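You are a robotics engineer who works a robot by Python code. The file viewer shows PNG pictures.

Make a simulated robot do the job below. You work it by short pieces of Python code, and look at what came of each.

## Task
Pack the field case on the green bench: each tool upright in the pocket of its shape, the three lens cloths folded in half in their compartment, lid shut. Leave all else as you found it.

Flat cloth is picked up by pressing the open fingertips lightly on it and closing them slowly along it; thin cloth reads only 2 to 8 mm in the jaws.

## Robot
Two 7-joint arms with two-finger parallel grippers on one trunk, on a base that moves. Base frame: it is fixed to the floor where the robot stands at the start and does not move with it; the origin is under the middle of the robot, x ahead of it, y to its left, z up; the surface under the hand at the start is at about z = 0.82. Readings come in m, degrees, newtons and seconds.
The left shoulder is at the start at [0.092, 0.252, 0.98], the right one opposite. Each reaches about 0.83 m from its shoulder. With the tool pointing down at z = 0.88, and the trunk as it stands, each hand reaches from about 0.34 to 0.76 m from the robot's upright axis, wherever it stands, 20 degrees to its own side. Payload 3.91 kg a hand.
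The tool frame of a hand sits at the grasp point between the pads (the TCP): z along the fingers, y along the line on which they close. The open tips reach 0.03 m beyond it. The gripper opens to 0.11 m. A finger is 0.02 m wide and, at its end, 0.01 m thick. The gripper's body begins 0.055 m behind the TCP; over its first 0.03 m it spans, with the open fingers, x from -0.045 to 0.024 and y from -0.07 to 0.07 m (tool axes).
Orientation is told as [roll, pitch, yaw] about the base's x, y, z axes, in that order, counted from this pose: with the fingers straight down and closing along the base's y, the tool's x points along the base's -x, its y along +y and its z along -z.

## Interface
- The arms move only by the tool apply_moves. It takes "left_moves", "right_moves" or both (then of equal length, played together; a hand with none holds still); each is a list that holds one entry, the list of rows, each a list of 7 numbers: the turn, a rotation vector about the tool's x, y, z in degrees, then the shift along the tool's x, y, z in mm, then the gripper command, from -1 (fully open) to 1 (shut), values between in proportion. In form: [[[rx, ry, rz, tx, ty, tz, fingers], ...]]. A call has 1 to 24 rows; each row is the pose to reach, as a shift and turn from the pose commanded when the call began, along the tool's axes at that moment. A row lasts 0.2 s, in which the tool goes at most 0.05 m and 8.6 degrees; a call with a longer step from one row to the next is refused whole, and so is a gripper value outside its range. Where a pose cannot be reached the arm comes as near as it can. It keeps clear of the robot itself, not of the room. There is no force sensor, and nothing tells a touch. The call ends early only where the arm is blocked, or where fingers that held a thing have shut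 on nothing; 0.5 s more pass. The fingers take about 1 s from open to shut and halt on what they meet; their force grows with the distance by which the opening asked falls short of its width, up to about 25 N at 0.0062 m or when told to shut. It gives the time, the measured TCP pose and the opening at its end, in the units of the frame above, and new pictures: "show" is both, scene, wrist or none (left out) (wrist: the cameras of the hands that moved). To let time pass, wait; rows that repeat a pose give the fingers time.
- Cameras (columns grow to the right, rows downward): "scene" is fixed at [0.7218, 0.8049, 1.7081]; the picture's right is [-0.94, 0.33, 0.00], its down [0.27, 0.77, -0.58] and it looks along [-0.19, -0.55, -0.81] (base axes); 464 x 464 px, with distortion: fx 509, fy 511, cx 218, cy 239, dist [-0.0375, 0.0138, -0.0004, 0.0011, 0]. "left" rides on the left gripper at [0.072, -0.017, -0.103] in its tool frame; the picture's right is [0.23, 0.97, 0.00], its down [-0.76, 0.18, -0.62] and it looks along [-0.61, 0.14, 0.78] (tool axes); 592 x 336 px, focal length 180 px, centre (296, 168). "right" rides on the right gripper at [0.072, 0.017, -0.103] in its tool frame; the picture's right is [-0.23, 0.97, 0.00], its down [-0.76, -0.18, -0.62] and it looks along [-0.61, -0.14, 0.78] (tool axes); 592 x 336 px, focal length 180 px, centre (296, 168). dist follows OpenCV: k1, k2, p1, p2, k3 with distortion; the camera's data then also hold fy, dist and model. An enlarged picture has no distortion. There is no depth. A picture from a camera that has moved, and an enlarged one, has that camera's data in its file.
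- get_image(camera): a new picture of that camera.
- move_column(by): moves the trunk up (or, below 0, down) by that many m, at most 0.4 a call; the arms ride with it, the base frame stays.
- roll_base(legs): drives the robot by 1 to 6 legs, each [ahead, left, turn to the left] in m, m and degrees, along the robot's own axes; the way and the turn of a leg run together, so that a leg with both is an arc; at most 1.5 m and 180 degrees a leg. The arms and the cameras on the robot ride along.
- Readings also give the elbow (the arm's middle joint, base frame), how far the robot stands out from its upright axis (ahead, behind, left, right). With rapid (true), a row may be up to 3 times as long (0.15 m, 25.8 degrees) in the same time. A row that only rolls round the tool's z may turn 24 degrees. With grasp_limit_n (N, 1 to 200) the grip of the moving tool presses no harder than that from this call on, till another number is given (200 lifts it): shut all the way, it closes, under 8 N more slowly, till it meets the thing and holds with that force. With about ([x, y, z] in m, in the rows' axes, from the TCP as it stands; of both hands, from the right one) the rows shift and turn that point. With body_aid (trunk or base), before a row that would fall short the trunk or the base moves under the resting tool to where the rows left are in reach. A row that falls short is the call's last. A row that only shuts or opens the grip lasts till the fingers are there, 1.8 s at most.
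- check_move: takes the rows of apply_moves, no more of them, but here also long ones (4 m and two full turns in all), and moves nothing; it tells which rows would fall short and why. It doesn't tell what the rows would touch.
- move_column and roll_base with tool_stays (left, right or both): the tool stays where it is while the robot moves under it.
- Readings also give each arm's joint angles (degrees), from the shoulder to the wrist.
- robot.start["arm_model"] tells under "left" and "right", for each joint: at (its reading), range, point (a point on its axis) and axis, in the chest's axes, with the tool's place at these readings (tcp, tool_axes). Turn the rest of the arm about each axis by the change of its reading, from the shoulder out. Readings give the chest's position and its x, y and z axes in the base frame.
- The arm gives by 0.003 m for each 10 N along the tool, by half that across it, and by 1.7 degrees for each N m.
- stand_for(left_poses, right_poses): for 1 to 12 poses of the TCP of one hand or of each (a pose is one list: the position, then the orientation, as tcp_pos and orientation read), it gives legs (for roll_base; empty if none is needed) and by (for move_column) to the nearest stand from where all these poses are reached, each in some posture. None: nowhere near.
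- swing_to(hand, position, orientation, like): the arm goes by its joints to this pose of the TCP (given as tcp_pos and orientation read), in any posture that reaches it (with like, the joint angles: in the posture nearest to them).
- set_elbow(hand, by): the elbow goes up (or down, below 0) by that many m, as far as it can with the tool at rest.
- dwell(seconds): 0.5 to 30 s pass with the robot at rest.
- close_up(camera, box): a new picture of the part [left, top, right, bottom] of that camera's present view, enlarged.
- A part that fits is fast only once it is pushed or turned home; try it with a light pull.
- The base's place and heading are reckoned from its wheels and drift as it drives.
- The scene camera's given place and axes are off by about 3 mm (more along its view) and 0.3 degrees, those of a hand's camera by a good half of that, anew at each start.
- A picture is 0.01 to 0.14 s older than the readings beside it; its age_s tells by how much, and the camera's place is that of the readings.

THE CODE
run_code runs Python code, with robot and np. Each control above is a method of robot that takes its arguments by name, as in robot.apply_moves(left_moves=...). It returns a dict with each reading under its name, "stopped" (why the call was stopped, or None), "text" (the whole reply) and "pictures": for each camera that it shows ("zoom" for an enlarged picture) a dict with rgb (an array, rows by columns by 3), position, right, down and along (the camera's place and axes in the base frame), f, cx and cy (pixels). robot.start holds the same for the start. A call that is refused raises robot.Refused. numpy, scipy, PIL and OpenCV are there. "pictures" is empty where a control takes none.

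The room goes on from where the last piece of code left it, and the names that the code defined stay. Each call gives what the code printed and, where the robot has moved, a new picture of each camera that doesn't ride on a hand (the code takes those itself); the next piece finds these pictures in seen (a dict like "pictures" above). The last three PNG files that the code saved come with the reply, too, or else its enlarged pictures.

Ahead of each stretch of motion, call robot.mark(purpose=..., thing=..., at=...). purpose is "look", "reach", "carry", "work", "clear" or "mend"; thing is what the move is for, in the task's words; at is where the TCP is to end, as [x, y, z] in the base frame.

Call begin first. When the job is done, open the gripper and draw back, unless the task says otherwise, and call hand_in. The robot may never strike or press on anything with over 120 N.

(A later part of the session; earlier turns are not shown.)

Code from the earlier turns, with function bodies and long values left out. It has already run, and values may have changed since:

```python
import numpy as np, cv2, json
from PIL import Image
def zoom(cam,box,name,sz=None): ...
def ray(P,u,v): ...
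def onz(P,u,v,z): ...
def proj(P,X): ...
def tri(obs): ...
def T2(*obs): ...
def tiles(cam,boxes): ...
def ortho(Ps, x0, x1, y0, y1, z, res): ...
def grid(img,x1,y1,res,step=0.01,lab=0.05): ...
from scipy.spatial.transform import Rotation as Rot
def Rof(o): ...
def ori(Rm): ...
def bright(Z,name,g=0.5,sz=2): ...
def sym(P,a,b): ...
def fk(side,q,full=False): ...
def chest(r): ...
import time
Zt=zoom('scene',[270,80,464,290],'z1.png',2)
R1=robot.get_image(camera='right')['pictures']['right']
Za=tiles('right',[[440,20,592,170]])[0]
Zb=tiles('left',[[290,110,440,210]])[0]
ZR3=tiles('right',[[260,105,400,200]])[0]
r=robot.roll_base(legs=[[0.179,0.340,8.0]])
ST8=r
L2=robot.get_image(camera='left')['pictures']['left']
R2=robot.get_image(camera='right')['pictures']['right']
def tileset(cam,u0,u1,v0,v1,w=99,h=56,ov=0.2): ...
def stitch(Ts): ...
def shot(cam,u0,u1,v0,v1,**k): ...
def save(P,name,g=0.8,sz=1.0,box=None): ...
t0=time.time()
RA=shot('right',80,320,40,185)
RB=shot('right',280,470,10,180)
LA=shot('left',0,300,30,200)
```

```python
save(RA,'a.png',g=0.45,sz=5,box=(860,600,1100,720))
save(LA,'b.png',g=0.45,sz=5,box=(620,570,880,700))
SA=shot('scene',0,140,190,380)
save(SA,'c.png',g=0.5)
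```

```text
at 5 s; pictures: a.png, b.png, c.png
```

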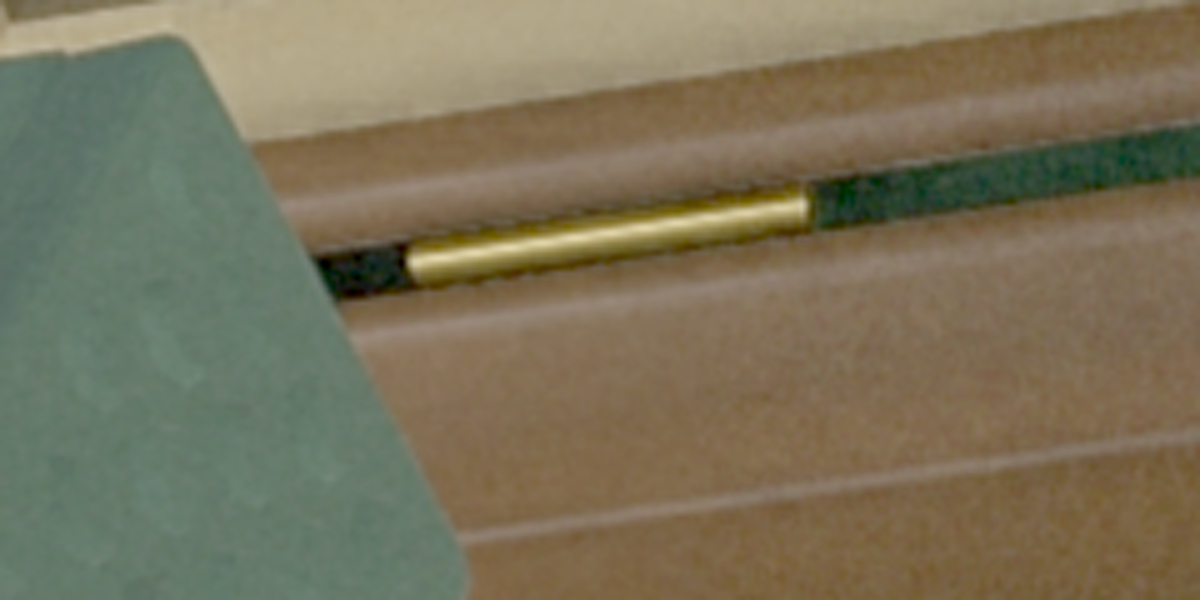

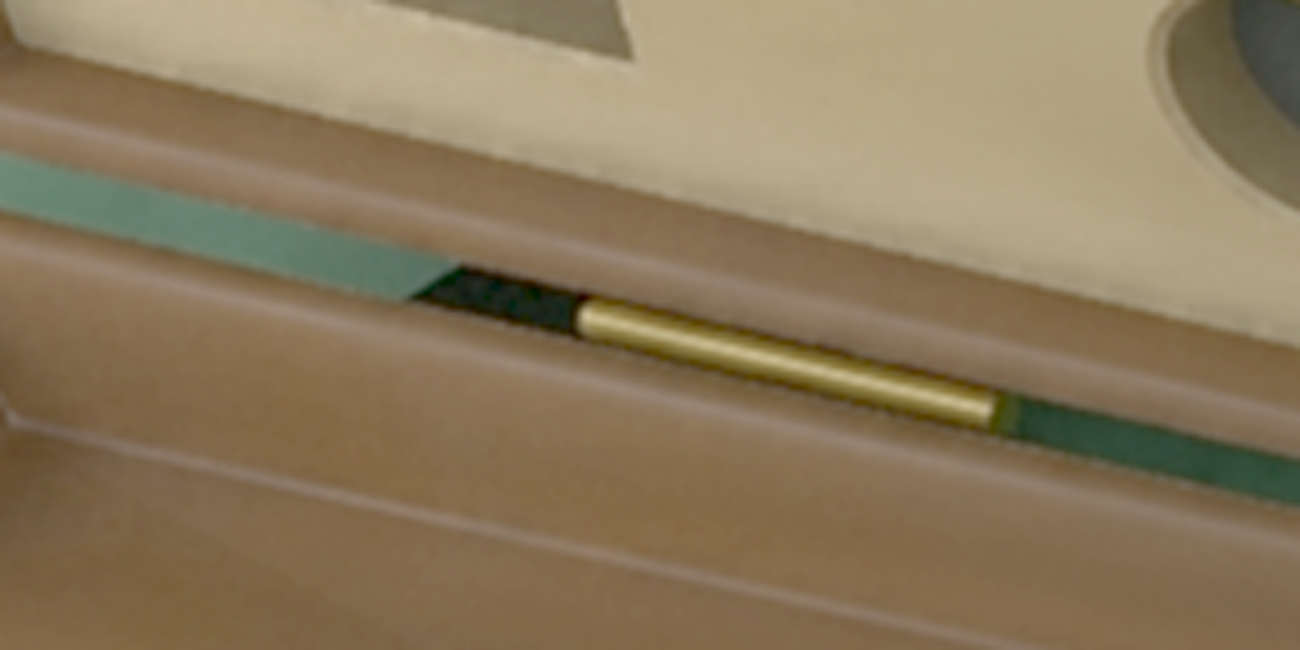

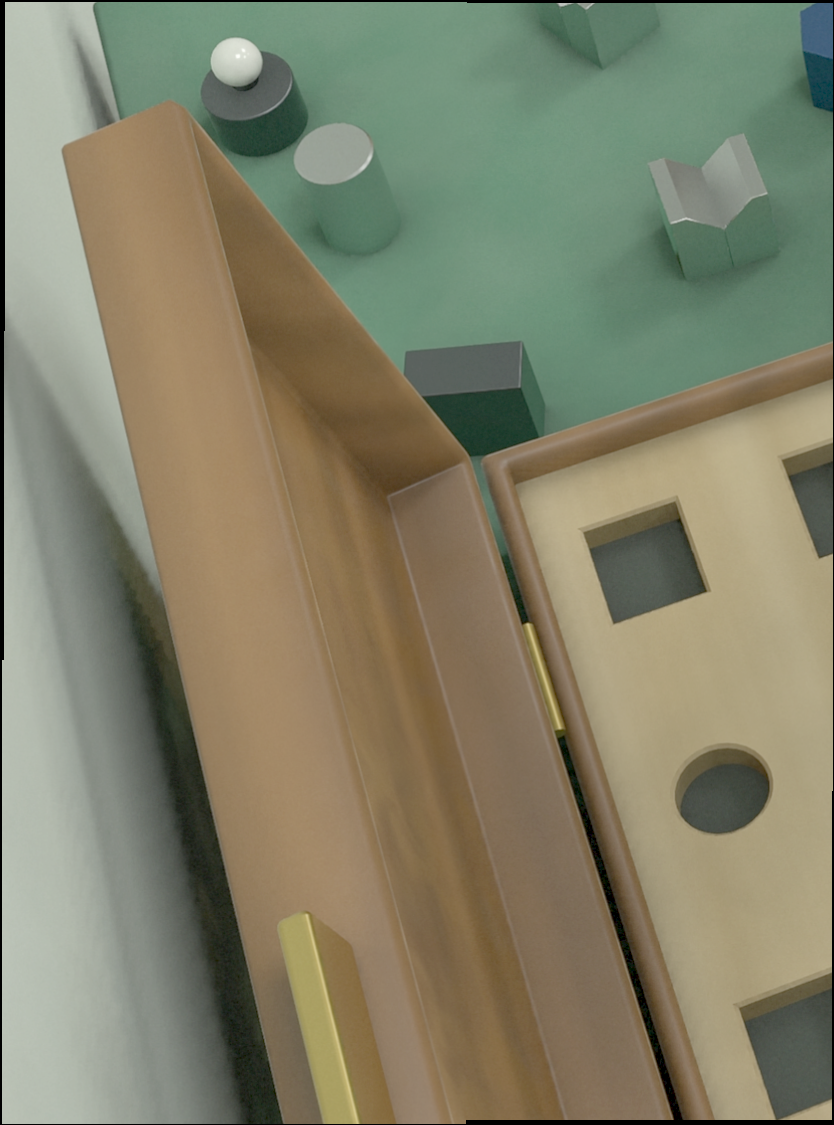

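```python
from scipy.optimize import least_squares
from scipy.ndimage import map_coordinates, gaussian_filter, gaussian_filter1d
SS=shot('scene',10,250,150,410)
def Rz(a): return Rot.from_euler('z',a,degrees=True).as_matrix()
def camR(P): return np.stack([P['right'],P['down'],P['along']],1)
def orthoR(M):
    U,_,V=np.linalg.svd(M);return U@V
def moved(P,dx):
    # camera moved by dx: rotvec (deg, world axes), shift (mm)
    Q=dict(P);Rm=Rot.from_rotvec(np.radians(dx[:3])).as_matrix()@orthoR(camR(P))
    Q['right'],Q['down'],Q['along']=Rm.T;Q['position']=np.array(P['position'])+np.array(dx[3:6])/1000;return Q
def back(P,uv,z):
    uv=np.atleast_2d(uv);d=np.c_[(uv[:,0]-P['cx'])/P['f'],(uv[:,1]-P['cy'])/P['f'],np.ones(len(uv))]@camR(P).T
    return P['position']+d*((z-P['position'][2])/d[:,2])[:,None]
def poly_rect(a,b): return np.array([[a,b],[-a,b],[-a,-b],[a,-b]])/2
def poly_circ(d,n=48): t=np.arange(n)*2*np.pi/n;return np.c_[np.cos(t),np.sin(t)]*d/2/np.cos(np.pi/n)**0.67
def poly_hex(af): t=np.radians(30+60*np.arange(6));return np.c_[np.cos(t),np.sin(t)]*af/np.sqrt(3)
def poly_tri(a,b): # right angle corner at (-,+); a along x, b along -y; origin at the incentre
    rr=(a+b-np.hypot(a,b))/2;return np.array([[0,0],[0,-b],[a,0]])+[-rr,rr]
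def sd(poly,xy):
    e=np.roll(poly,-1,0)-poly;n=np.c_[e[:,1],-e[:,0]];n/=np.linalg.norm(n,axis=1)[:,None]
    return (xy@n.T-(poly*n).sum(1)).max(1)
PK0=dict(sqL=('sq',0.747,0.4398),cyl=('cyl',0.7528,0.3503),sqR=('sq',0.7585,0.2605),hex=('hex',0.6833,0.436),big=('big',0.689,0.3463),
 rectR=('rect',0.6945,0.2568),smL=('sm',0.6188,0.4435),rectF=('rect',0.623,0.3763),tri=('tri',0.6255,0.3153),smR=('sm',0.6315,0.2418))
NM=list(PK0)
def unpack(p):
    m=dict(yaw=p[0],zt=p[1]/1000,zf=p[2]/1000)
    d=p[3:13]/1000
    sh=dict(sq=poly_rect(d[0],d[1]),rect=poly_rect(d[2],d[3]),cyl=poly_circ(d[4]),big=poly_circ(d[5]),sm=poly_circ(d[6]),hex=poly_hex(d[7]),tri=poly_tri(d[8],d[9]))
    Rm=Rz(p[0])[:2,:2];m['c']={};m['poly']={}
    for i,n in enumerate(NM):
        m['c'][n]=p[13+2*i:15+2*i]/1000;m['poly'][n]=sh[PK0[n][0]]@Rm.T+m['c'][n]
    return m
pm=np.r_[3.5,857,846,31.3,37.6,21.7,41.8,29.5,35.5,23.5,34.6,33,45,np.array([PK0[n][1:] for n in NM]).ravel()*1000]
def samp(poly,step):
    out=[];nn=[]
    for a,b in zip(poly,np.roll(poly,-1,0)):
        l=np.linalg.norm(b-a);k=max(1,int(l/step));ts=(np.arange(k)+0.5)/k
        if l>0.006: ts=ts[(ts*l>0.0012)&((1-ts)*l>0.0012)]
        for t in ts: out.append(a+(b-a)*t);nn.append(np.array([b[1]-a[1],a[0]-b[0]])/l)
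    return np.array(out),np.array(nn)
def gray(P):
    if 'g' not in P: P['g']=gaussian_filter(P['rgb'][...,0].astype(np.float32)*0.6+P['rgb'][...,1]*0.4,0.8)
    return P['g']
def pocket_edges(P,m,rad,names=None,step=0.0012,dark=75):
    g=gray(P);H,W=g.shape;out={}
    for n in names or NM:
        poly=m['poly'][n];res=[]
        xy,nn=samp(poly,step)
        for z,zo in((m['zt'],m['zf']),(m['zf'],m['zt'])):
            X=np.c_[xy,np.full(len(xy),z)]
            if ((X-P['position'])@P['along']).min()<0.02: continue
            uv=proj(P,X);ok=sd(poly,back(P,uv,zo)[:,:2])<-0.0006
            tg=proj(P,X+np.c_[-nn[:,1],nn[:,0],0*nn[:,0]]*1e-4)-uv;no=proj(P,X+np.c_[nn,0*nn[:,0]]*1e-4)-uv
            nv=np.c_[tg[:,1],-tg[:,0]];nv/=np.linalg.norm(nv,axis=1)[:,None];nv*=np.sign((nv*no).sum(1))[:,None]
            ok&=(uv[:,0]>rad+6)&(uv[:,0]<W-rad-6)&(uv[:,1]>rad+6)&(uv[:,1]<H-rad-6)
            t=np.arange(-rad-3,rad+3.01,0.5)
            for a,b in zip(uv[ok],nv[ok]):
                pr=map_coordinates(g,[a[1]+t*b[1]-0.5,a[0]+t*b[0]-0.5],order=1)
                gr=np.gradient(np.log(pr+25));i=6+np.argmax(gr[6:-6]*(pr[:-12]<dark))
                if i<=6 or i>=len(t)-7 or pr[i+5]-pr[i-5]<14 or pr[i-5]>dark: continue
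                gl=np.gradient(pr);i=i-2+np.argmax(gl[i-2:i+4])
                den=gl[i-1]-2*gl[i]+gl[i+1];o=0.5*(gl[i-1]-gl[i+1])/den if den<0 else 0
                res.append(a+b*(t[i]+0.5*np.clip(o,-1,1)))
        if len(res)>3: out[n]=np.array(res)
    return out
def pocket_res(P,m,E):
    return np.concatenate([np.maximum(sd(m['poly'][n],back(P,uv,m['zt'])[:,:2]),sd(m['poly'][n],back(P,uv,m['zf'])[:,:2]))*1000 for n,uv in E.items()])
def draw_pockets(P,m,E=None,img=None):
    im=(P['rgb'] if img is None else img).copy()
    for n in NM:
        X=np.c_[m['poly'][n],np.full(len(m['poly'][n]),m['zt'])]
        if ((X-P['position'])@P['along']).min()<0.02: continue
        cv2.polylines(im,[np.round((proj(P,X)-0.5)*16).astype(np.int32)],True,(255,0,0),1,cv2.LINE_AA,4)
    for n,uv in (E or {}).items():
        for u,v in uv: im[int(v),int(u)]=(0,255,255)
    return im
m=unpack(pm)
def init_cam(P,pts):
    # pts: list of (X,(u,v))
    X=np.array([p[0] for p in pts]);U=np.array([p[1] for p in pts])
    f=lambda d:np.r_[(proj(moved(P,d),X)-U).ravel(),d[:3]/0.5,d[3:]/8]
    r=least_squares(f,np.zeros(6));print(r.x,np.abs(r.fun[:-6]).max());return r.x
c3=lambda n:np.r_[m['c'][n],0.858]
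dRA=init_cam(RA,[(c3('smR'),(736,302)),(c3('smL'),(1214,214)),(c3('big'),(1020,411)),(c3('cyl'),(1063,542)),(c3('sqL'),(1247,514)),(c3('sqR'),(884,571))])
dLA=init_cam(LA,[(c3(n),(u/0.8,v/0.8)) for n,(u,v) in dict(smR=(472,235),smL=(843,338),big=(686,387),cyl=(705,473),sqR=(557,438),hex=(835,426)).items()])
save(draw_pockets(moved(RA,dRA),m),'a.png',box=(650,130,1400,650))
save(draw_pockets(moved(LA,dLA),m),'b.png',box=(500,220,1200,720))
save(draw_pockets(SS,m),'c.png',sz=0.7)
```

```text
[-0.048  -0.3787  0.0096 -0.1029 -7.4112  0.4812] 1.445050515174728
[-0.1697 -0.2001  0.1477  1.8888 -9.6952  3.3482] 0.7564053126570798
at 5 s; pictures: a.png, b.png, c.png
```

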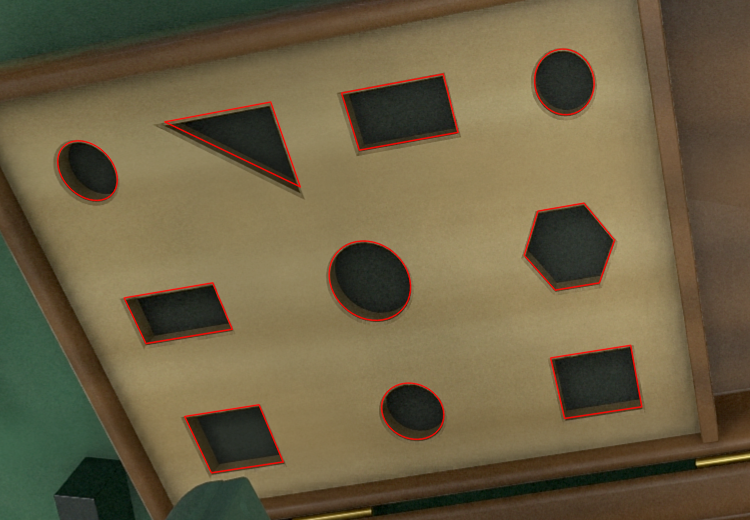

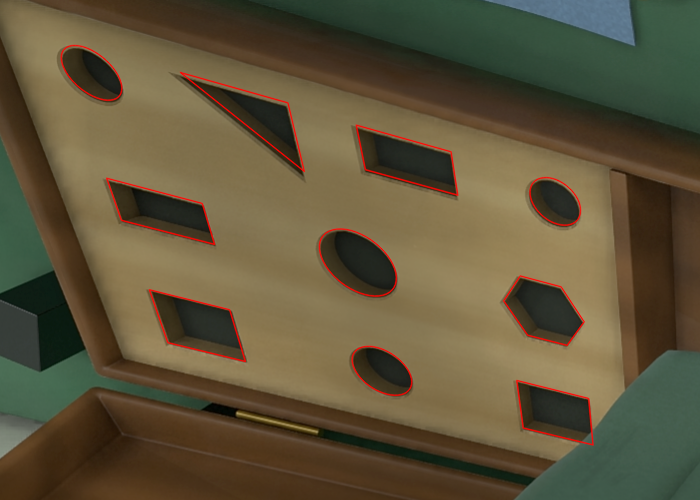

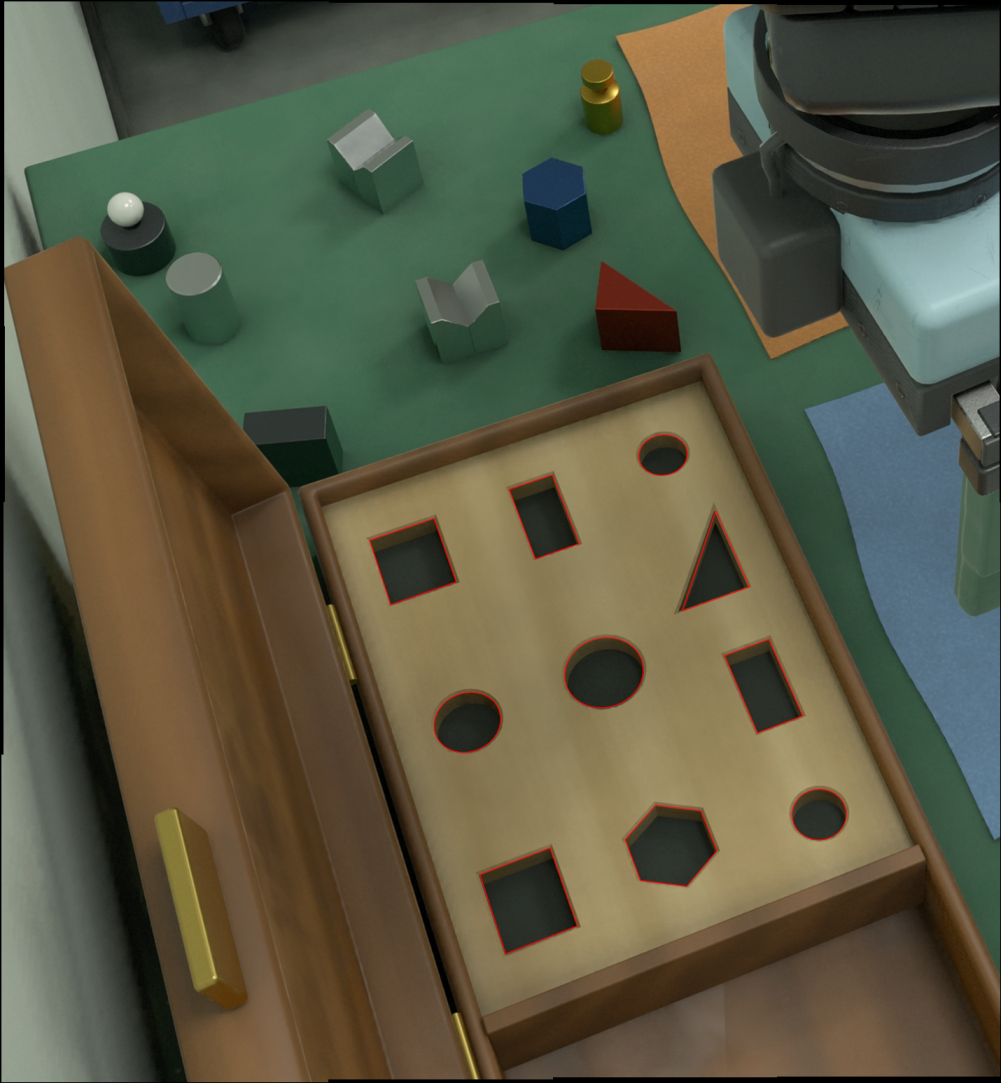

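```python
views=[RA,LA,SS];ds=[dRA,dLA,np.zeros(6)];sig=[(0.2,1.5),(0.3,5),(0.4,8)]
for it,rad in enumerate((5,3,2)):
    m=unpack(pm);Es=[pocket_edges(moved(P,d),m,rad) for P,d in zip(views,ds)]
    def f(x):
        mm=unpack(x[:33]);r=[]
        for i,P in enumerate(views):
            d=x[33+6*i:39+6*i];r+=[pocket_res(moved(P,d),mm,Es[i])/0.3,d[:3]/sig[i][0],d[3:]/sig[i][1]]
        return np.concatenate(r)
    r=least_squares(f,np.r_[pm,np.concatenate(ds)],loss='soft_l1');pm=r.x[:33];ds=list(r.x[33:].reshape(3,6))
    print(it,[sum(len(v) for v in E.values()) for E in Es],np.std(r.fun)*0.3)
print(pm[:13]);print({n:pm[13+2*i:15+2*i].round(1) for i,n in enumerate(NM)});print(np.array(ds))
m=unpack(pm)
RAc,LAc,SSc=[moved(P,d) for P,d in zip(views,ds)]
save(draw_pockets(RAc,m,Es[0]),'a.png',box=(650,130,1400,650),sz=1.8)
save(SSc,'b.png',box=(100,50,1020,720),sz=1.5,g=0.6)
save(RAc,'c.png',box=(40,190,860,820),sz=1.7,g=0.6)
```

```text
0 [607, 454, 488] 0.5928069075410057
1 [85, 113, 81] 0.0852485172872179
2 [599, 453, 494] 0.12324382990691891
[  3.5187 877.8104 867.3354  30.4296  36.1772  20.6541  40.0611  28.383   34.1072  22.5644  33.1602  32.8406  43.3354]
{'sqL': array([736.5, 450.2]), 'cyl': array([741.9, 364.7]), 'sqR': array([747.1, 279.2]), 'hex': array([675.6, 446.5]), 'big': array([680.9, 361. ]), 'rectR': array([686.1, 275.4]), 'smL': array([613.9, 453.4]), 'rectF': array([617.9, 389.3]), 'tri': array([621.1, 330.4]), 'smR': array([625.8, 260.9])}
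[[  0.0049  -0.2215  -0.0528  -0.1921   0.662    0.2883]
 [ -0.1243  -0.404    0.1394   6.3516 -11.4622  -0.3268]
 [  0.0888   0.2496  -0.0382  -5.6923  -7.538  -16.8871]]
at 5 s; pictures: a.png, b.png, c.png
```

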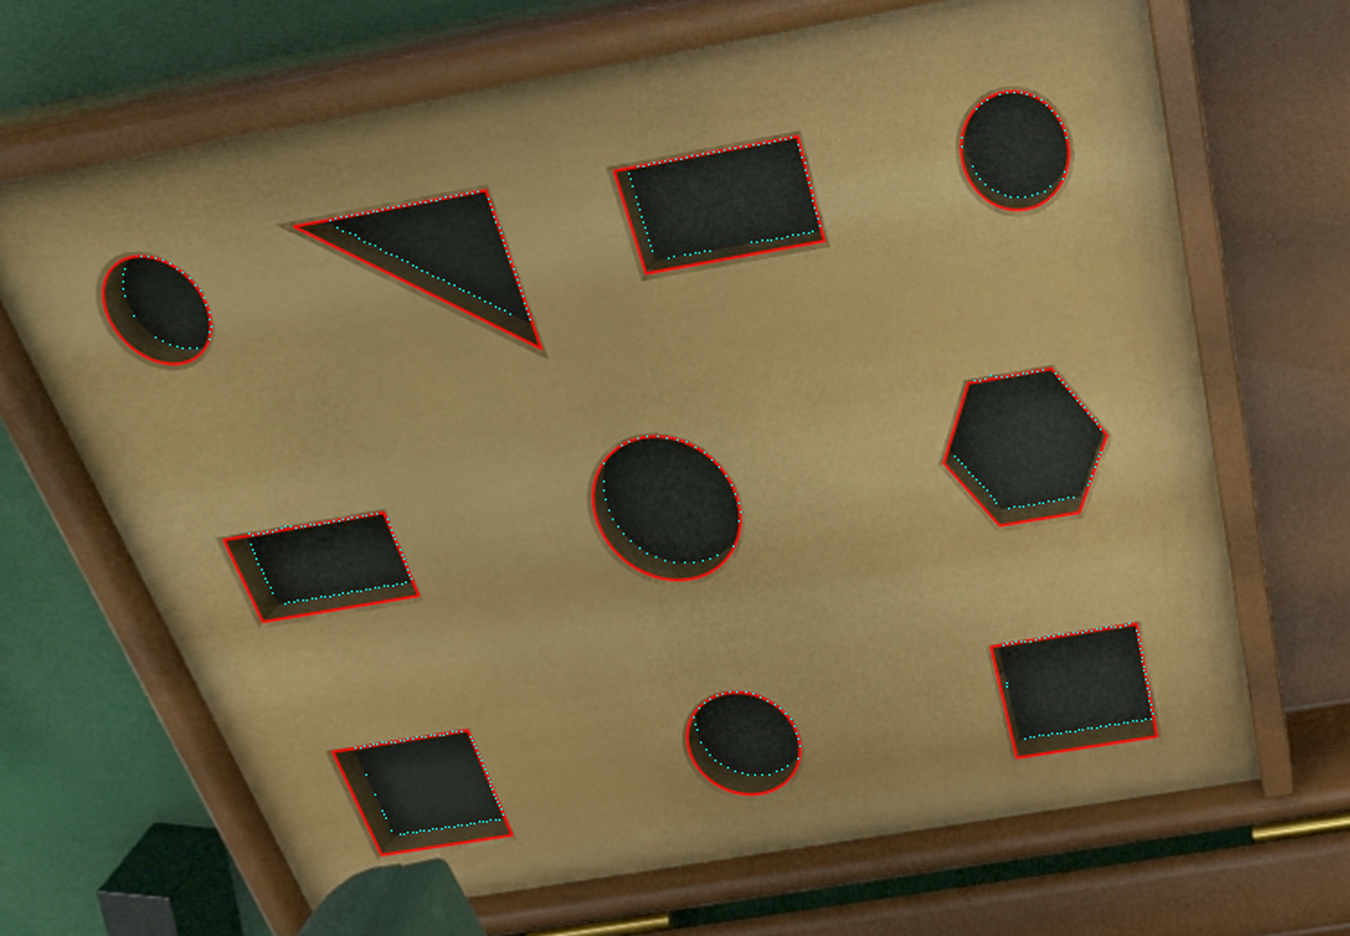

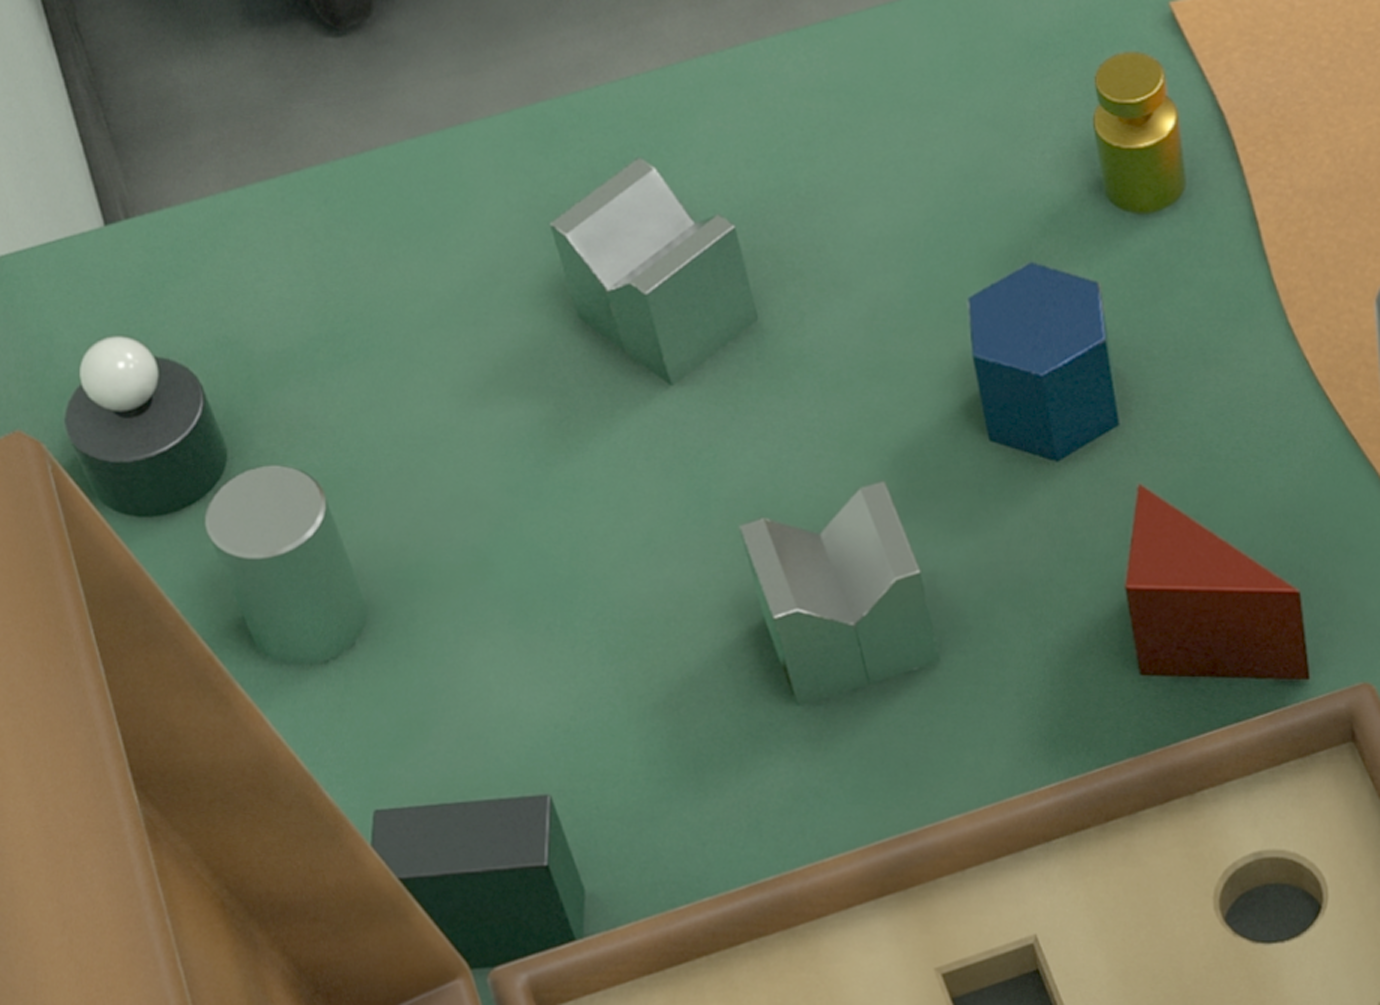

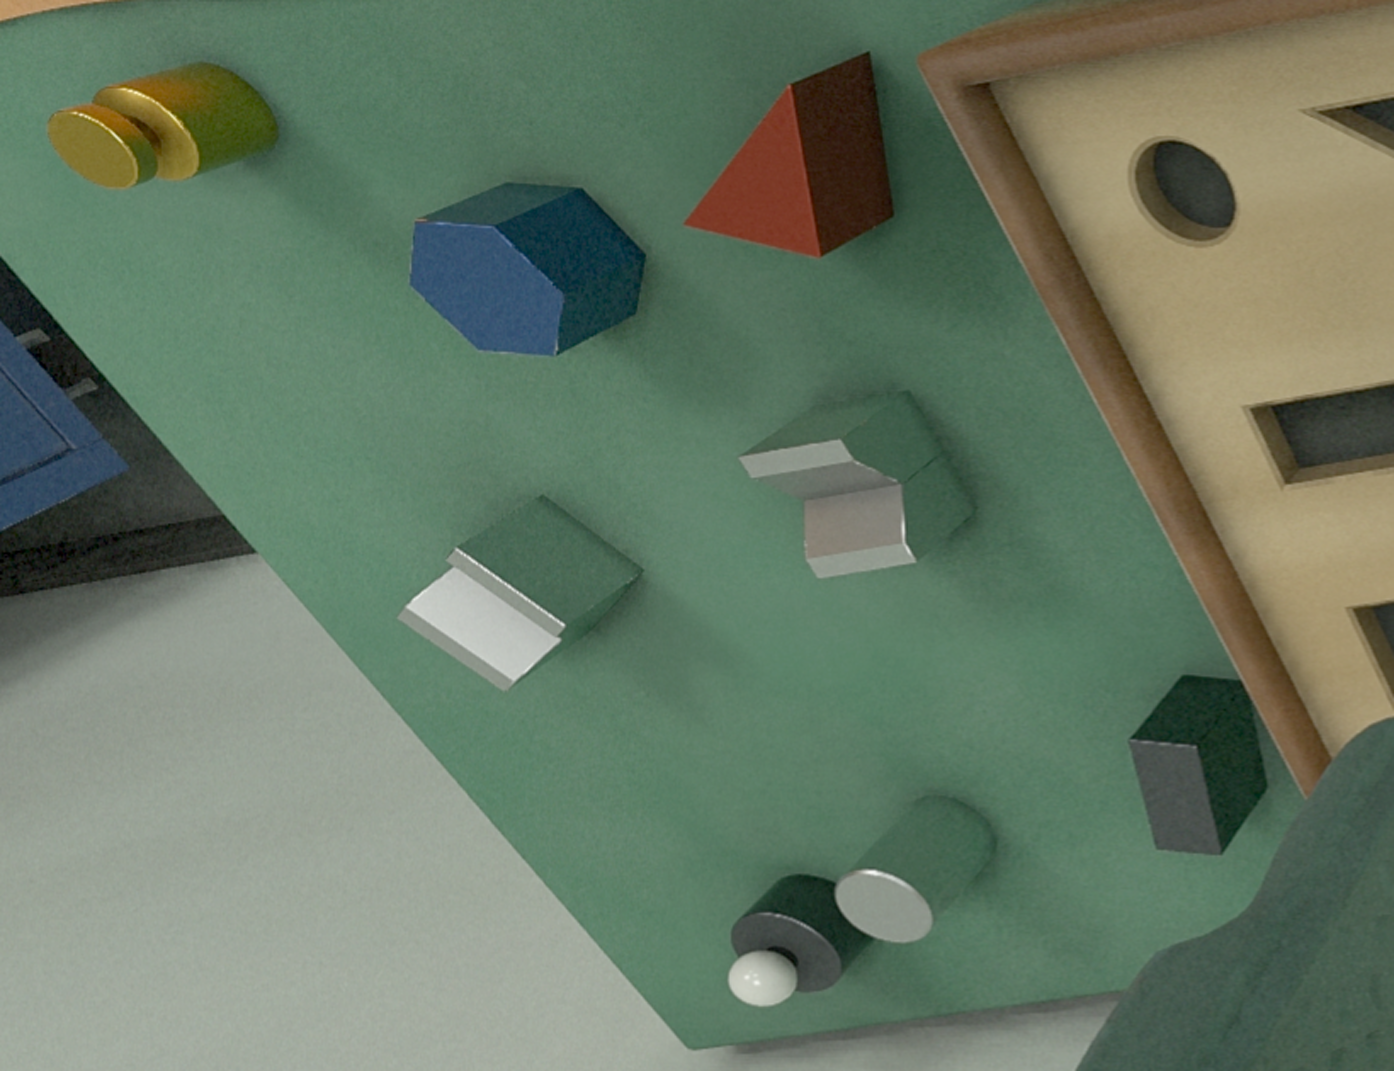

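```python
def pres_px(P,m,E): return pocket_res(P,m,E)/1000*P['f']/(P['position'][2]-m['zt'])*0.85
def soft(r): return np.sign(r)*np.sqrt(2*(np.sqrt(1+r*r)-1))
def f(x):
    mm=unpack(x[:33]);r=[]
    for i,P in enumerate(views):
        d=x[33+6*i:39+6*i];r+=[soft(pres_px(moved(P,d),mm,Es[i])/0.5),d[:3]/sig[i][0],d[3:]/sig[i][1]]
    return np.concatenate(r)
r=least_squares(f,np.r_[pm,np.concatenate(ds)]);pm=r.x[:33];ds=list(r.x[33:].reshape(3,6))
print(pm[:13]);print({n:pm[13+2*i:15+2*i].round(1) for i,n in enumerate(NM)});print(np.array(ds))
m=unpack(pm);RAc,LAc,SSc=[moved(P,d) for P,d in zip(views,ds)]
sb=lambda u,v:(SSc,100+u/1.5,50+v/1.5);rc=lambda u,v:(RAc,40+u/1.7,190+v/1.7)
for n,a,b in [('triA',(1141,485),(684,223)),('triB',(1299,591),(792,85)),('triC',(1127,587),(820,256)),('triB0',(1308,678),(870,52)),('triC0',(1140,674),(894,215)),
 ('hexT1',(1105,340),(494,226)),('hexT2',(1043,374),(564,293)),('hexT3',(974,356),(556,355)),('hexT4',(969,298),(480,350)),('hexT5',(1033,264),(411,284)),('hexT6',(1099,281),(414,220)),('hexB2',(1058,460),(646,258)),
 ('V2a',(885,483),(739,459)),('V2b',(920,572),(842,440)),('V2c',(775,618),(914,561)),('V2d',(741,525),(818,577)),('V2b0',(937,660),(908,391)),
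 ('V1a',(736,226),(456,548)),('V1b',(646,294),(565,626)),('V1c',(551,227),(508,690)),('V1d',(641,159),(399,617)),('V1a0',(758,317),(543,495)),('V1b0',(671,381),(643,571)),
 ('Ka',(550,796),(1131,742)),('Kb',(548,864),(1197,745)),('Kd',(374,811),(1157,850)),
 ('cyl',(266,511),(884,906)),('ball',(119,374),(763,978)),('base',(136,408),(786,950)),('brass',(1129,78),(95,149))]:
    print(n,*tri([sb(*a),rc(*b)]))
```

```text
[  3.4982 859.6357 848.7952  31.6315  37.5751  21.4498  41.6226  29.5021  35.4465  23.4388  34.4549  34.1406  45.0517]
{'sqL': array([745.2, 448.1]), 'cyl': array([750.7, 359.3]), 'sqR': array([756.2, 270.4]), 'hex': array([681.9, 444.3]), 'big': array([687.3, 355.4]), 'rectR': array([692.7, 266.4]), 'smL': array([617.7, 451.5]), 'rectF': array([621.8, 384.9]), 'tri': array([625.2, 323.6]), 'smR': array([630. , 251.4])}
[[ 0.0245 -0.245  -0.0658  0.0256  0.142  -0.1122]
 [-0.1111 -0.4229  0.1296 -1.105  -3.0232  2.3217]
 [ 0.1101  0.2569 -0.0607  2.4391  3.8544 -2.6027]]
triA [0.6258 0.1201 0.8518] [0.0, 0.0]
triB [0.5987 0.1643 0.8522] [0.3, 0.3]
triC [0.637  0.149  0.8516] [0.1, 0.1]
triB0 [0.5988 0.1636 0.8165] [0.2, 0.2]
triC0 [0.6372 0.1485 0.8158] [0.2, 0.2]
hexT1 [0.622  0.0705 0.8495] [0.0, 0.0]
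hexT2 [0.6394 0.077  0.8496] [0.4, 0.4]
hexT3 [0.6541 0.0653 0.8497] [0.1, 0.1]
hexT4 [0.6507 0.0466 0.8498] [0.1, 0.1]
hexT5 [0.6329 0.0414 0.8508] [0.1, 0.1]
hexT6 [0.6185 0.0517 0.8498] [0.1, 0.1]
hexB2 [0.6398 0.0797 0.8201] [0.1, 0.1]
V2a [0.6843 0.1007 0.854 ] [0.3, 0.3]
V2b [0.6826 0.1298 0.853 ] [0.2, 0.2]
V2c [0.7182 0.1306 0.8519] [0.3, 0.3]
V2d [0.7199 0.1013 0.8525] [0.1, 0.1]
V2b0 [0.6832 0.1276 0.8154] [0.0, 0.0]
V1a [0.7009 0.0067 0.853 ] [0.0, 0.0]
V1b [0.7268 0.021  0.8523] [0.1, 0.1]
V1c [ 0.7451 -0.0098  0.8514] [0.1, 0.1]
V1d [ 0.719  -0.0237  0.853 ] [0.0, 0.0]
V1a0 [0.7011 0.0059 0.8169] [0.2, 0.2]
V1b0 [0.7268 0.0206 0.8174] [0.4, 0.4]
Ka [0.7778 0.1688 0.8577] [0.0, 0.0]
Kb [0.7818 0.1865 0.8561] [0.3, 0.3]
Kd [0.8166 0.1587 0.8562] [0.0, 0.0]
cyl [0.8261 0.0661 0.8596] [0.1, 0.1]
ball [0.8546 0.0044 0.8522] [0.0, 0.0]
base [0.8544 0.0033 0.8373] [0.2, 0.2]
brass [ 0.5941 -0.0088  0.855 ] [0.0, 0.0]
at 5 s; pictures: none, as the robot has not moved
```

```python
sc=lambda u,v:(SSc,u/0.7,v/0.7);lc=lambda u,v:(LAc,u/0.8,v/0.8)
RBc=moved(RB,ds[0])
CY=pm[0];Rc=Rz(CY);Oc=np.r_[m['c']['big'],0]
toC=lambda X:(np.array(X)-Oc)@Rc
fromC=lambda X:np.array(X)@Rc.T+Oc
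for n,o in dict(lidTopRim=[sc(86,237),lc(169,723)],lidTopOut=[sc(4,270),lc(213,757)],lidBotRim=[sc(289,488),lc(476,486)],caseBR=[sc(301,486),lc(477,470)],caseFR=[sc(709,355),lc(345,143),(RAc,582,226)],
   hingeR1=[sc(332,606),lc(590,508),(RAc,942,652)],hingeR2=[sc(354,680),lc(655,521),(RAc,1021,642)],
   caseFL=[lc(1384,440),(RBc,997,88)],caseBLin=[lc(1311,629),(RBc,775,612)],divF=[sc(921,848),lc(890,313),(RAc,1286,109)],divF2=[sc(926,864),lc(901,316),(RAc,1306,107)],lidInCorner=[sc(233,516),lc(496,522)],tabFarR=[sc(27,170),(RAc,446,806),lc(104,438)],
   orange=[sc(772,357),(RAc,542,98),lc(359,36)],blue=[sc(805,410),(RAc,619,68),lc(432,50)],blue2=[(RBc,46,145),lc(908,212)],white=[(RBc,166,109),lc(987,232)],hingeL=[lc(1174,646),lc(1174,646)]).items():
    if n=='hingeL': continue
    X,e=tri(o);print(n,X,toC(X),e)
print('hidden block rays')
for P,u,v in((LAc,708,626.6),(LAc,735,632),(RAc,925,655),(RAc,941,653)):
    print([toC(onz(P,u,v,z)) for z in(0.8575,0.838,0.8175)])
Rt=Rof(ST8['right_orientation']);pt=np.array(ST8['right_tcp_pos'])
for P,u,v in((RB,517,606),(RB,517,742),(RA,897,607),(RA,954,712)):
    o,d=ray(P,u,v);o=(o-pt)@Rt;d=d@Rt;print('finger',o,o+d*(0.03-o[2])/d[2])
for u,v in((1025,435),(1093,428),(1107,447),(1043,457)):
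    for a in ((157,817),(178,810),(196,985),(218,980),(206,832),(245,1000)):
        X,e=tri([(R1,u/2,v/2),sc(*a)])
        if e[0]<5: print('tab',(u,v),a,X,toC(X),e)
```

```text
lidTopRim [0.8363 0.2262 1.0778] [ 0.1409 -0.1381  1.0778] [0.0, 0.0]
lidTopOut [0.8692 0.2267 1.0715] [ 0.1737 -0.1396  1.0715] [0.1, 0.1]
lidBotRim [0.8018 0.2239 0.8774] [ 0.1062 -0.1382  0.8774] [0.0, 0.0]
caseBR [0.7973 0.2173 0.8665] [ 0.1013 -0.1446  0.8665] [0.3, 0.3]
caseFR [0.5939 0.2094 0.8709] [-0.1021 -0.14    0.8709] [0.1, 0.2, 0.2]
hingeR1 [0.7949 0.291  0.8753] [ 0.1035 -0.0709  0.8753] [0.3, 0.5, 0.6]
hingeR2 [0.7931 0.3303 0.8738] [ 0.104  -0.0316  0.8738] [0.2, 0.5, 0.7]
caseFL [0.5584 0.7894 0.8681] [-0.1022  0.4411  0.8681] [0.4, 0.4]
caseBLin [0.7548 0.7921 0.8273] [0.094  0.4318 0.8273] [0.3, 0.3]
divF [0.5839 0.4844 0.8721] [-0.0953  0.1351  0.8721] [0.6, 0.5, 0.7]
divF2 [0.584  0.4912 0.8716] [-0.0948  0.1418  0.8716] [0.9, 0.7, 0.2]
lidInCorner [0.8287 0.2303 0.8778] [ 0.1335 -0.1335  0.8778] [0.6, 0.6]
tabFarR [ 0.9082 -0.0783  0.815 ] [ 0.194  -0.4464  0.815 ] [0.5, 0.4, 0.2]
orange [0.5553 0.1851 0.819 ] [-0.1422 -0.162   0.819 ] [0.7, 0.2, 0.5]
blue [0.549  0.2206 0.8176] [-0.1463 -0.1262  0.8176] [0.2, 0.2, 0.1]
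blue2 [0.5421 0.4712 0.8188] [-0.1379  0.1244  0.8188] [0.1, 0.1]
white [0.5364 0.5172 0.8188] [-0.1407  0.1707  0.8188] [0.3, 0.3]
hidden block rays
[array([ 0.1178, -0.1008,  0.8575]), array([ 0.134 , -0.1183,  0.838 ]), array([ 0.1511, -0.1367,  0.8175])]
[array([ 0.1171, -0.0871,  0.8575]), array([ 0.1333, -0.1041,  0.838 ]), array([ 0.1504, -0.122 ,  0.8175])]
[array([ 0.1134, -0.0892,  0.8575]), array([ 0.1244, -0.099 ,  0.838 ]), array([ 0.1359, -0.1093,  0.8175])]
[array([ 0.1136, -0.0807,  0.8575]), array([ 0.1246, -0.0901,  0.838 ]), array([ 0.1362, -0.1   ,  0.8175])]
finger [ 0.073   0.0168 -0.103 ] [0.0114 0.0567 0.03  ]
finger [ 0.073   0.0168 -0.103 ] [-0.0082  0.0568  0.03  ]
finger [ 0.073   0.0168 -0.103 ] [ 0.0109 -0.0552  0.03  ]
finger [ 0.073   0.0168 -0.103 ] [-0.0079 -0.055   0.03  ]
tab (1025, 435) (206, 832) [0.8303 0.4848 1.0743] [0.1506 0.1204 1.0743] [1.4, 1.4]
tab (1093, 428) (245, 1000) [0.8268 0.5447 1.0778] [0.1508 0.1804 1.0778] [1.6, 1.6]
tab (1107, 447) (196, 985) [0.8359 0.5441 1.0965] [0.1598 0.1793 1.0965] [2.5, 2.5]
tab (1107, 447) (218, 980) [0.8315 0.543  1.0968] [0.1554 0.1785 1.0968] [0.1, 0.1]
tab (1107, 447) (245, 1000) [0.8294 0.5472 1.0943] [0.1535 0.1827 1.0943] [4.9, 4.9]
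tab (1043, 457) (157, 817) [0.8396 0.487  1.0971] [0.16   0.122  1.0971] [1.8, 1.8]
tab (1043, 457) (178, 810) [0.8348 0.4854 1.0978] [0.1551 0.1207 1.0978] [0.4, 0.4]
at 5 s; pictures: none, as the robot has not moved
```

```python
def prism_planes(poly,z0,z1):
    e=np.roll(poly,-1,0)-poly;n=np.c_[e[:,1],-e[:,0]];n/=np.linalg.norm(n,axis=1)[:,None]
    return np.r_[np.c_[n,np.zeros(len(n)),(poly*n).sum(1)],[[0,0,1,z1],[0,0,-1,-z0]]]
def box_planes(lo,hi): return np.array([[1,0,0,hi[0]],[-1,0,0,-lo[0]],[0,1,0,hi[1]],[0,-1,0,-lo[1]],[0,0,1,hi[2]],[0,0,-1,-lo[2]]],float)
def hits(pl,o,X,shrink=0.0003):
    D=X-o;den=D@pl[:,:3].T;num=(pl[:,3]-shrink-pl[:,:3]@o)[None,:]
    with np.errstate(divide='ignore',invalid='ignore'): t=num/den
    t0=np.where(den<0,t,-np.inf).max(1);t1=np.where(den>0,t,np.inf).min(1)
    par=((den==0)&(num<0)).any(1)
    return (t0<t1)&(t0<1)&(t1>0)&~par
def seg(a,b,n=None,mg=0.0012):
    a=np.array(a,float);b=np.array(b,float);l=np.linalg.norm(b-a);n=n or 14
    t=np.linspace(mg/l,1-mg/l,n);return np.c_[a+t[:,None]*(b-a),np.tile((b-a)/l,(n,1))]
def circ(d,z,n=60):
    t=np.arange(n)*2*np.pi/n;return np.c_[d/2*np.cos(t),d/2*np.sin(t),np.full(n,z),-np.sin(t),np.cos(t),0*t]
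def cylsil(d,z0,z1,o):
    a=np.arctan2(o[1],o[0]);b=np.arccos(min(1,d/2/np.hypot(o[0],o[1])))
    return np.vstack([seg([d/2*np.cos(a+s*b),d/2*np.sin(a+s*b),z0],[d/2*np.cos(a+s*b),d/2*np.sin(a+s*b),z1],12) for s in(-1,1)])
def tool_model(kind,D,o):
    D=np.array(D)/1000
    if kind in('tri','hex','rect'):
        poly={'tri':lambda:poly_tri(D[1],D[2]),'hex':lambda:poly_hex(D[1]),'rect':lambda:poly_rect(D[1],D[2])}[kind]();E=[]
        for a,b in zip(poly,np.roll(poly,-1,0)): E+=[seg([*a,D[0]],[*b,D[0]]),seg([*a,0],[*b,0]),seg([*a,0],[*a,D[0]])]
        return np.vstack(E),[prism_planes(poly,0,D[0])]
    if kind=='sq': # groove runs along x; D: h, x size, y size, flat width, groove depth
        h,a,b,fl,gd=D;E=[];a/=2;b/=2;S=[]
        for sy in(-1,1):
            E+=[seg([-a,sy*b,h],[a,sy*b,h]),seg([-a,sy*(b-fl),h],[a,sy*(b-fl),h]),seg([-a,sy*b,0],[a,sy*b,0])]
            for sx in(-1,1): E+=[seg([sx*a,sy*b,0],[sx*a,sy*b,h]),seg([sx*a,sy*(b-fl),h],[sx*a,0,h-gd],10),seg([sx*a,sy*b,h],[sx*a,sy*(b-fl),h],4,0.0008),seg([sx*a,sy*b,0],[sx*a,0,0],7)]
            n=np.array([0,-sy*gd,b-fl]);n/=np.linalg.norm(n)
            S.append(np.r_[box_planes([-a,-b if sy<0 else -0.001,0],[a,b if sy>0 else 0.001,h]),[[*n,n[2]*(h-gd)]]])
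        return np.vstack(E),S
    if kind=='cyl':
        h,d=D;return np.vstack([circ(d-0.0006,h-0.0003),circ(d,0.0004),cylsil(d,0,h,o)]),[prism_planes(poly_circ(d),0,h)]
    if kind=='sm': # h, body dia, body h, knob dia, knob bottom
        h,d,hb,dk,zk=D
        return np.vstack([circ(dk-0.0006,h-0.0003),circ(dk,zk),cylsil(dk,zk,h,o)[::3],circ(d,hb),circ(d,0.0004),cylsil(d,0,hb,o)]),[prism_planes(poly_circ(d),0,hb),prism_planes(poly_circ(dk),zk,h),prism_planes(poly_circ(dk*0.55),hb,zk)]
    if kind=='big': # ball centre z, base dia, base h, ball dia
        zb,d,hb,db=D;c=np.array([0,0,zb]);w=o-c;l=np.linalg.norm(w);w=w/l;rr=db/2
        u=np.cross(w,[0,0,1.]);u/=np.linalg.norm(u);v=np.cross(w,u);t=np.arange(48)*2*np.pi/48
        B=np.c_[c+w*rr*rr/l+rr*np.sqrt(1-rr*rr/l/l)*(np.outer(np.cos(t),u)+np.outer(np.sin(t),v)),np.outer(-np.sin(t),u)+np.outer(np.cos(t),v)]
        k=np.arange(80)+0.5;ph=np.arccos(1-2*k/80);th=np.pi*(1+5**.5)*k;n=np.c_[np.cos(th)*np.sin(ph),np.sin(th)*np.sin(ph),np.cos(ph)]
        return np.vstack([B,circ(d-0.0004,hb-0.0002),circ(d,0.0004),cylsil(d,0,hb,o)]),[prism_planes(poly_circ(d),0,hb),np.c_[n,n@c+rr*0.97]]
DIM=dict(tri=[35.5,31,41.2],hex=[32.5,32.4],rect=[40,19.4,39.8],sq=[35.5,29.4,35.6,4.5,11],cyl=[42.5,27.5],sm=[38,21.4,24,17.5,32],big=[35,33.4,20.5,18])
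def grip_occ(P,X):
    if 'hand' not in P: return np.zeros(len(X),bool)
    p,Rm,w=P['hand'];o=(P['position']-p)@Rm;Y=(X-p)@Rm-[0.0015,0.0008,0];occ=np.zeros(len(X),bool)
    for lo,hi in(([-0.012,w/2-0.0005,-0.06],[0.012,w/2+0.013,0.032]),([-0.012,-w/2-0.013,-0.06],[0.012,-w/2+0.0005,0.032]),([-0.012,w/2,-0.06],[0.012,w/2+0.02,0.012]),([-0.012,-w/2-0.02,-0.06],[0.012,-w/2,0.012]),([-0.045,-0.075,-0.09],[0.025,0.075,-0.053])):
        occ|=hits(box_planes(lo,hi),o,Y,0)
    return occ
def tool_pts(P,kind,D,p,Rm,vis=None):
    o=(P['position']-p)@Rm;E,S=tool_model(kind,D,o);X=E[:,:3]@Rm.T+p
    if vis is None:
        vis=np.ones(len(E),bool)
        for pl in S: vis&=~hits(pl,o,E[:,:3],0.0005)
        vis&=~grip_occ(P,X)
    X=X[vis];uv=proj(P,X);tg=proj(P,X+E[vis,3:]@Rm.T*1e-4)-uv;nv=np.c_[tg[:,1],-tg[:,0]];nv/=np.linalg.norm(nv,axis=1)[:,None]+1e-12
    return uv,nv,vis
def grads(P,sg):
    k='G%g'%sg
    if k not in P:
        a=cv2.GaussianBlur(np.sqrt(P['rgb'].astype(np.float32)+4),(0,0),sg);P[k]=(np.gradient(a,axis=1),np.gradient(a,axis=0))
    return P[k]
def dgrad(P,uv,nv,sg):
    gx,gy=grads(P,sg);sh=uv.shape[:-1];u=(uv[...,0]-0.5).astype(np.float32).reshape(sh[0],-1);v=(uv[...,1]-0.5).astype(np.float32).reshape(sh[0],-1)
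    a=cv2.remap(gx,u,v,cv2.INTER_LINEAR).reshape(sh+(3,));b=cv2.remap(gy,u,v,cv2.INTER_LINEAR).reshape(sh+(3,))
    return np.linalg.norm(a*nv[...,0:1]+b*nv[...,1:2],axis=-1)*sg
def find_edges(P,uv,nv,rad,sg=1.4):
    t=np.arange(-rad,rad+0.01,0.5);G=dgrad(P,uv[:,None]+t[None,:,None]*nv[:,None],nv[:,None],sg)
    i=np.argmax(G*np.exp(-0.5*(t/(rad*0.9))**2),1);k=np.arange(len(i))
    for _ in range(3):
        j=np.clip(i,1,len(t)-2);i=j+np.argmax(np.stack([G[k,j-1],G[k,j],G[k,j+1]]),0)-1
    ok=(i>0)&(i<len(t)-1)&(G[k,i]>0.13)
    return uv+t[i][:,None]*nv,ok*np.clip(G[k,i]/0.4,0,1)
def coarse(P,kind,D,p,Rm,axes=None,rng=0.005,st=0.0005,sg=2.5):
    uv,nv,vis=tool_pts(P,kind,D,p,Rm);ax=np.eye(3)[:2] if axes is None else axes
    J=[tool_pts(P,kind,D,p+a*1e-3,Rm,vis)[0]-uv for a in ax];g=np.arange(-rng,rng+1e-9,st);A,B=[x.ravel() for x in np.meshgrid(g,g)]
    S=np.minimum(dgrad(P,uv[None]+A[:,None,None]*1e3*J[0][None]+B[:,None,None]*1e3*J[1][None],nv[None],sg),0.7).mean(1)
    i=np.argmax(S);return p+A[i]*ax[0]+B[i]*ax[1]
def fit_tool(Ps,kind,D,p0,R0_,sig,dsig=None,rads=(6,4,3),start=None,frame=None):
    # sig: sigma of (rx,ry,rz deg; x,y,z mm) in `frame` axes about the prior
    F=np.eye(3) if frame is None else frame;D=np.array(D,float);sig=np.array(sig,float);nd=len(D) if dsig is not None else 0
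    x=np.zeros(6+nd)
    if start is not None: x[3:6]=(start-p0)@F*1000
    un=lambda x:(D+x[6:] if nd else D,p0+F@x[3:6]/1000,Rot.from_rotvec(F@np.radians(x[:3])).as_matrix()@R0_)
    for rad in rads:
        M=[]
        for P in Ps:
            uv,nv,vis=tool_pts(P,kind,*un(x));e,w=find_edges(P,uv,nv,rad);M.append((vis,e,nv,w))
        def f(x):
            r=[soft(((tool_pts(P,kind,*un(x),vis)[0]-e)*nv).sum(1)/0.8)*w*0.5 for P,(vis,e,nv,w) in zip(Ps,M)]
            return np.concatenate(r+[x[:6]/sig]+([x[6:]/np.array(dsig)] if nd else []))
        r=least_squares(f,x,diff_step=None,x_scale=1.0);x=r.x
    rs=np.concatenate([((tool_pts(P,kind,*un(x),vis)[0]-e)*nv).sum(1)[w>0.3] for P,(vis,e,nv,w) in zip(Ps,M)])
    return (*un(x),dict(x=x,n=len(rs),med=float(np.median(np.abs(rs))),sd=np.sqrt(np.diag(np.linalg.inv(r.jac.T@r.jac)))))
def draw_tool(P,kind,D,p,Rm,img=None,col=(255,0,255)):
    im=(P['rgb'] if img is None else img).copy()
    for u,v in tool_pts(P,kind,D,p,Rm)[0]: cv2.circle(im,(int((u-.5)*16),int((v-.5)*16)),12,col,-1,cv2.LINE_AA,4)
    return im
ZT=0.817
TL=dict(tri=['tri',[0.6235,0.1430],-110.5],hex=['hex',[0.6363,0.0588],-10.],V2=['sq',[0.7012,0.1156],92.],V1=['sq',[0.723,-0.0015],29.5],K1=['rect',[0.7992,0.1726],75.5],cyl=['cyl',[0.8261,0.0661],0],ball=['big',[0.8545,0.004],0],br1=['sm',[0.5941,-0.0088],0])
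TP={};ia=RAc['rgb'];ib=SSc['rgb']
for n,(k,xy,yw) in TL.items():
    rnd=k in('cyl','sm','big')
    D,p,Rm,info=fit_tool([RAc,SSc,LAc] if n not in('br1','V1') else [RAc,SSc],k,DIM[k],np.r_[xy,ZT],Rz(yw),[.01,.01,.01 if rnd else 5,3,3,1.5],dsig=[1.5]*len(DIM[k]),rads=(7,5,3,3))
    TP[n]=(k,D,p,Rm);print(n,D.round(1),p,round(np.degrees(np.arctan2(Rm[1,0],Rm[0,0])),1),info['n'],round(info['med'],2))
    ia=draw_tool(RAc,k,D,p,Rm,ia);ib=draw_tool(SSc,k,D,p,Rm,ib)
save(ib,'b.png',box=(100,50,1020,720),sz=1.5,g=0.6);save(ia,'c.png',box=(40,190,860,820),sz=1.7,g=0.6)
```

```text
tri [35.3 31.9 41.6] [0.6239 0.1432 0.8166] -110.7 260 0.02
hex [33.4 32.9] [0.6366 0.0587 0.8164] -9.7 550 0.49
V2 [36.3 30.3 36.1  6.  11.9] [0.7014 0.1156 0.8163] 93.5 502 0.48
V1 [35.9 30.  36.5  6.1 12.9] [ 0.7231 -0.002   0.8165] 30.1 345 0.48
K1 [39.1 19.5 40.1] [0.7993 0.1725 0.8169] 77.2 330 0.48
cyl [44.2 28.5] [0.8264 0.0662 0.8157] 0.0 344 0.51
ball [35.9 33.9 22.3 18. ] [0.8545 0.0046 0.8165] -0.0 431 0.47
br1 [40.7 21.6 25.5 18.3 35.2] [ 0.5941 -0.0078  0.8158] 0.0 412 0.49
at 5 s; pictures: b.png, c.png
```

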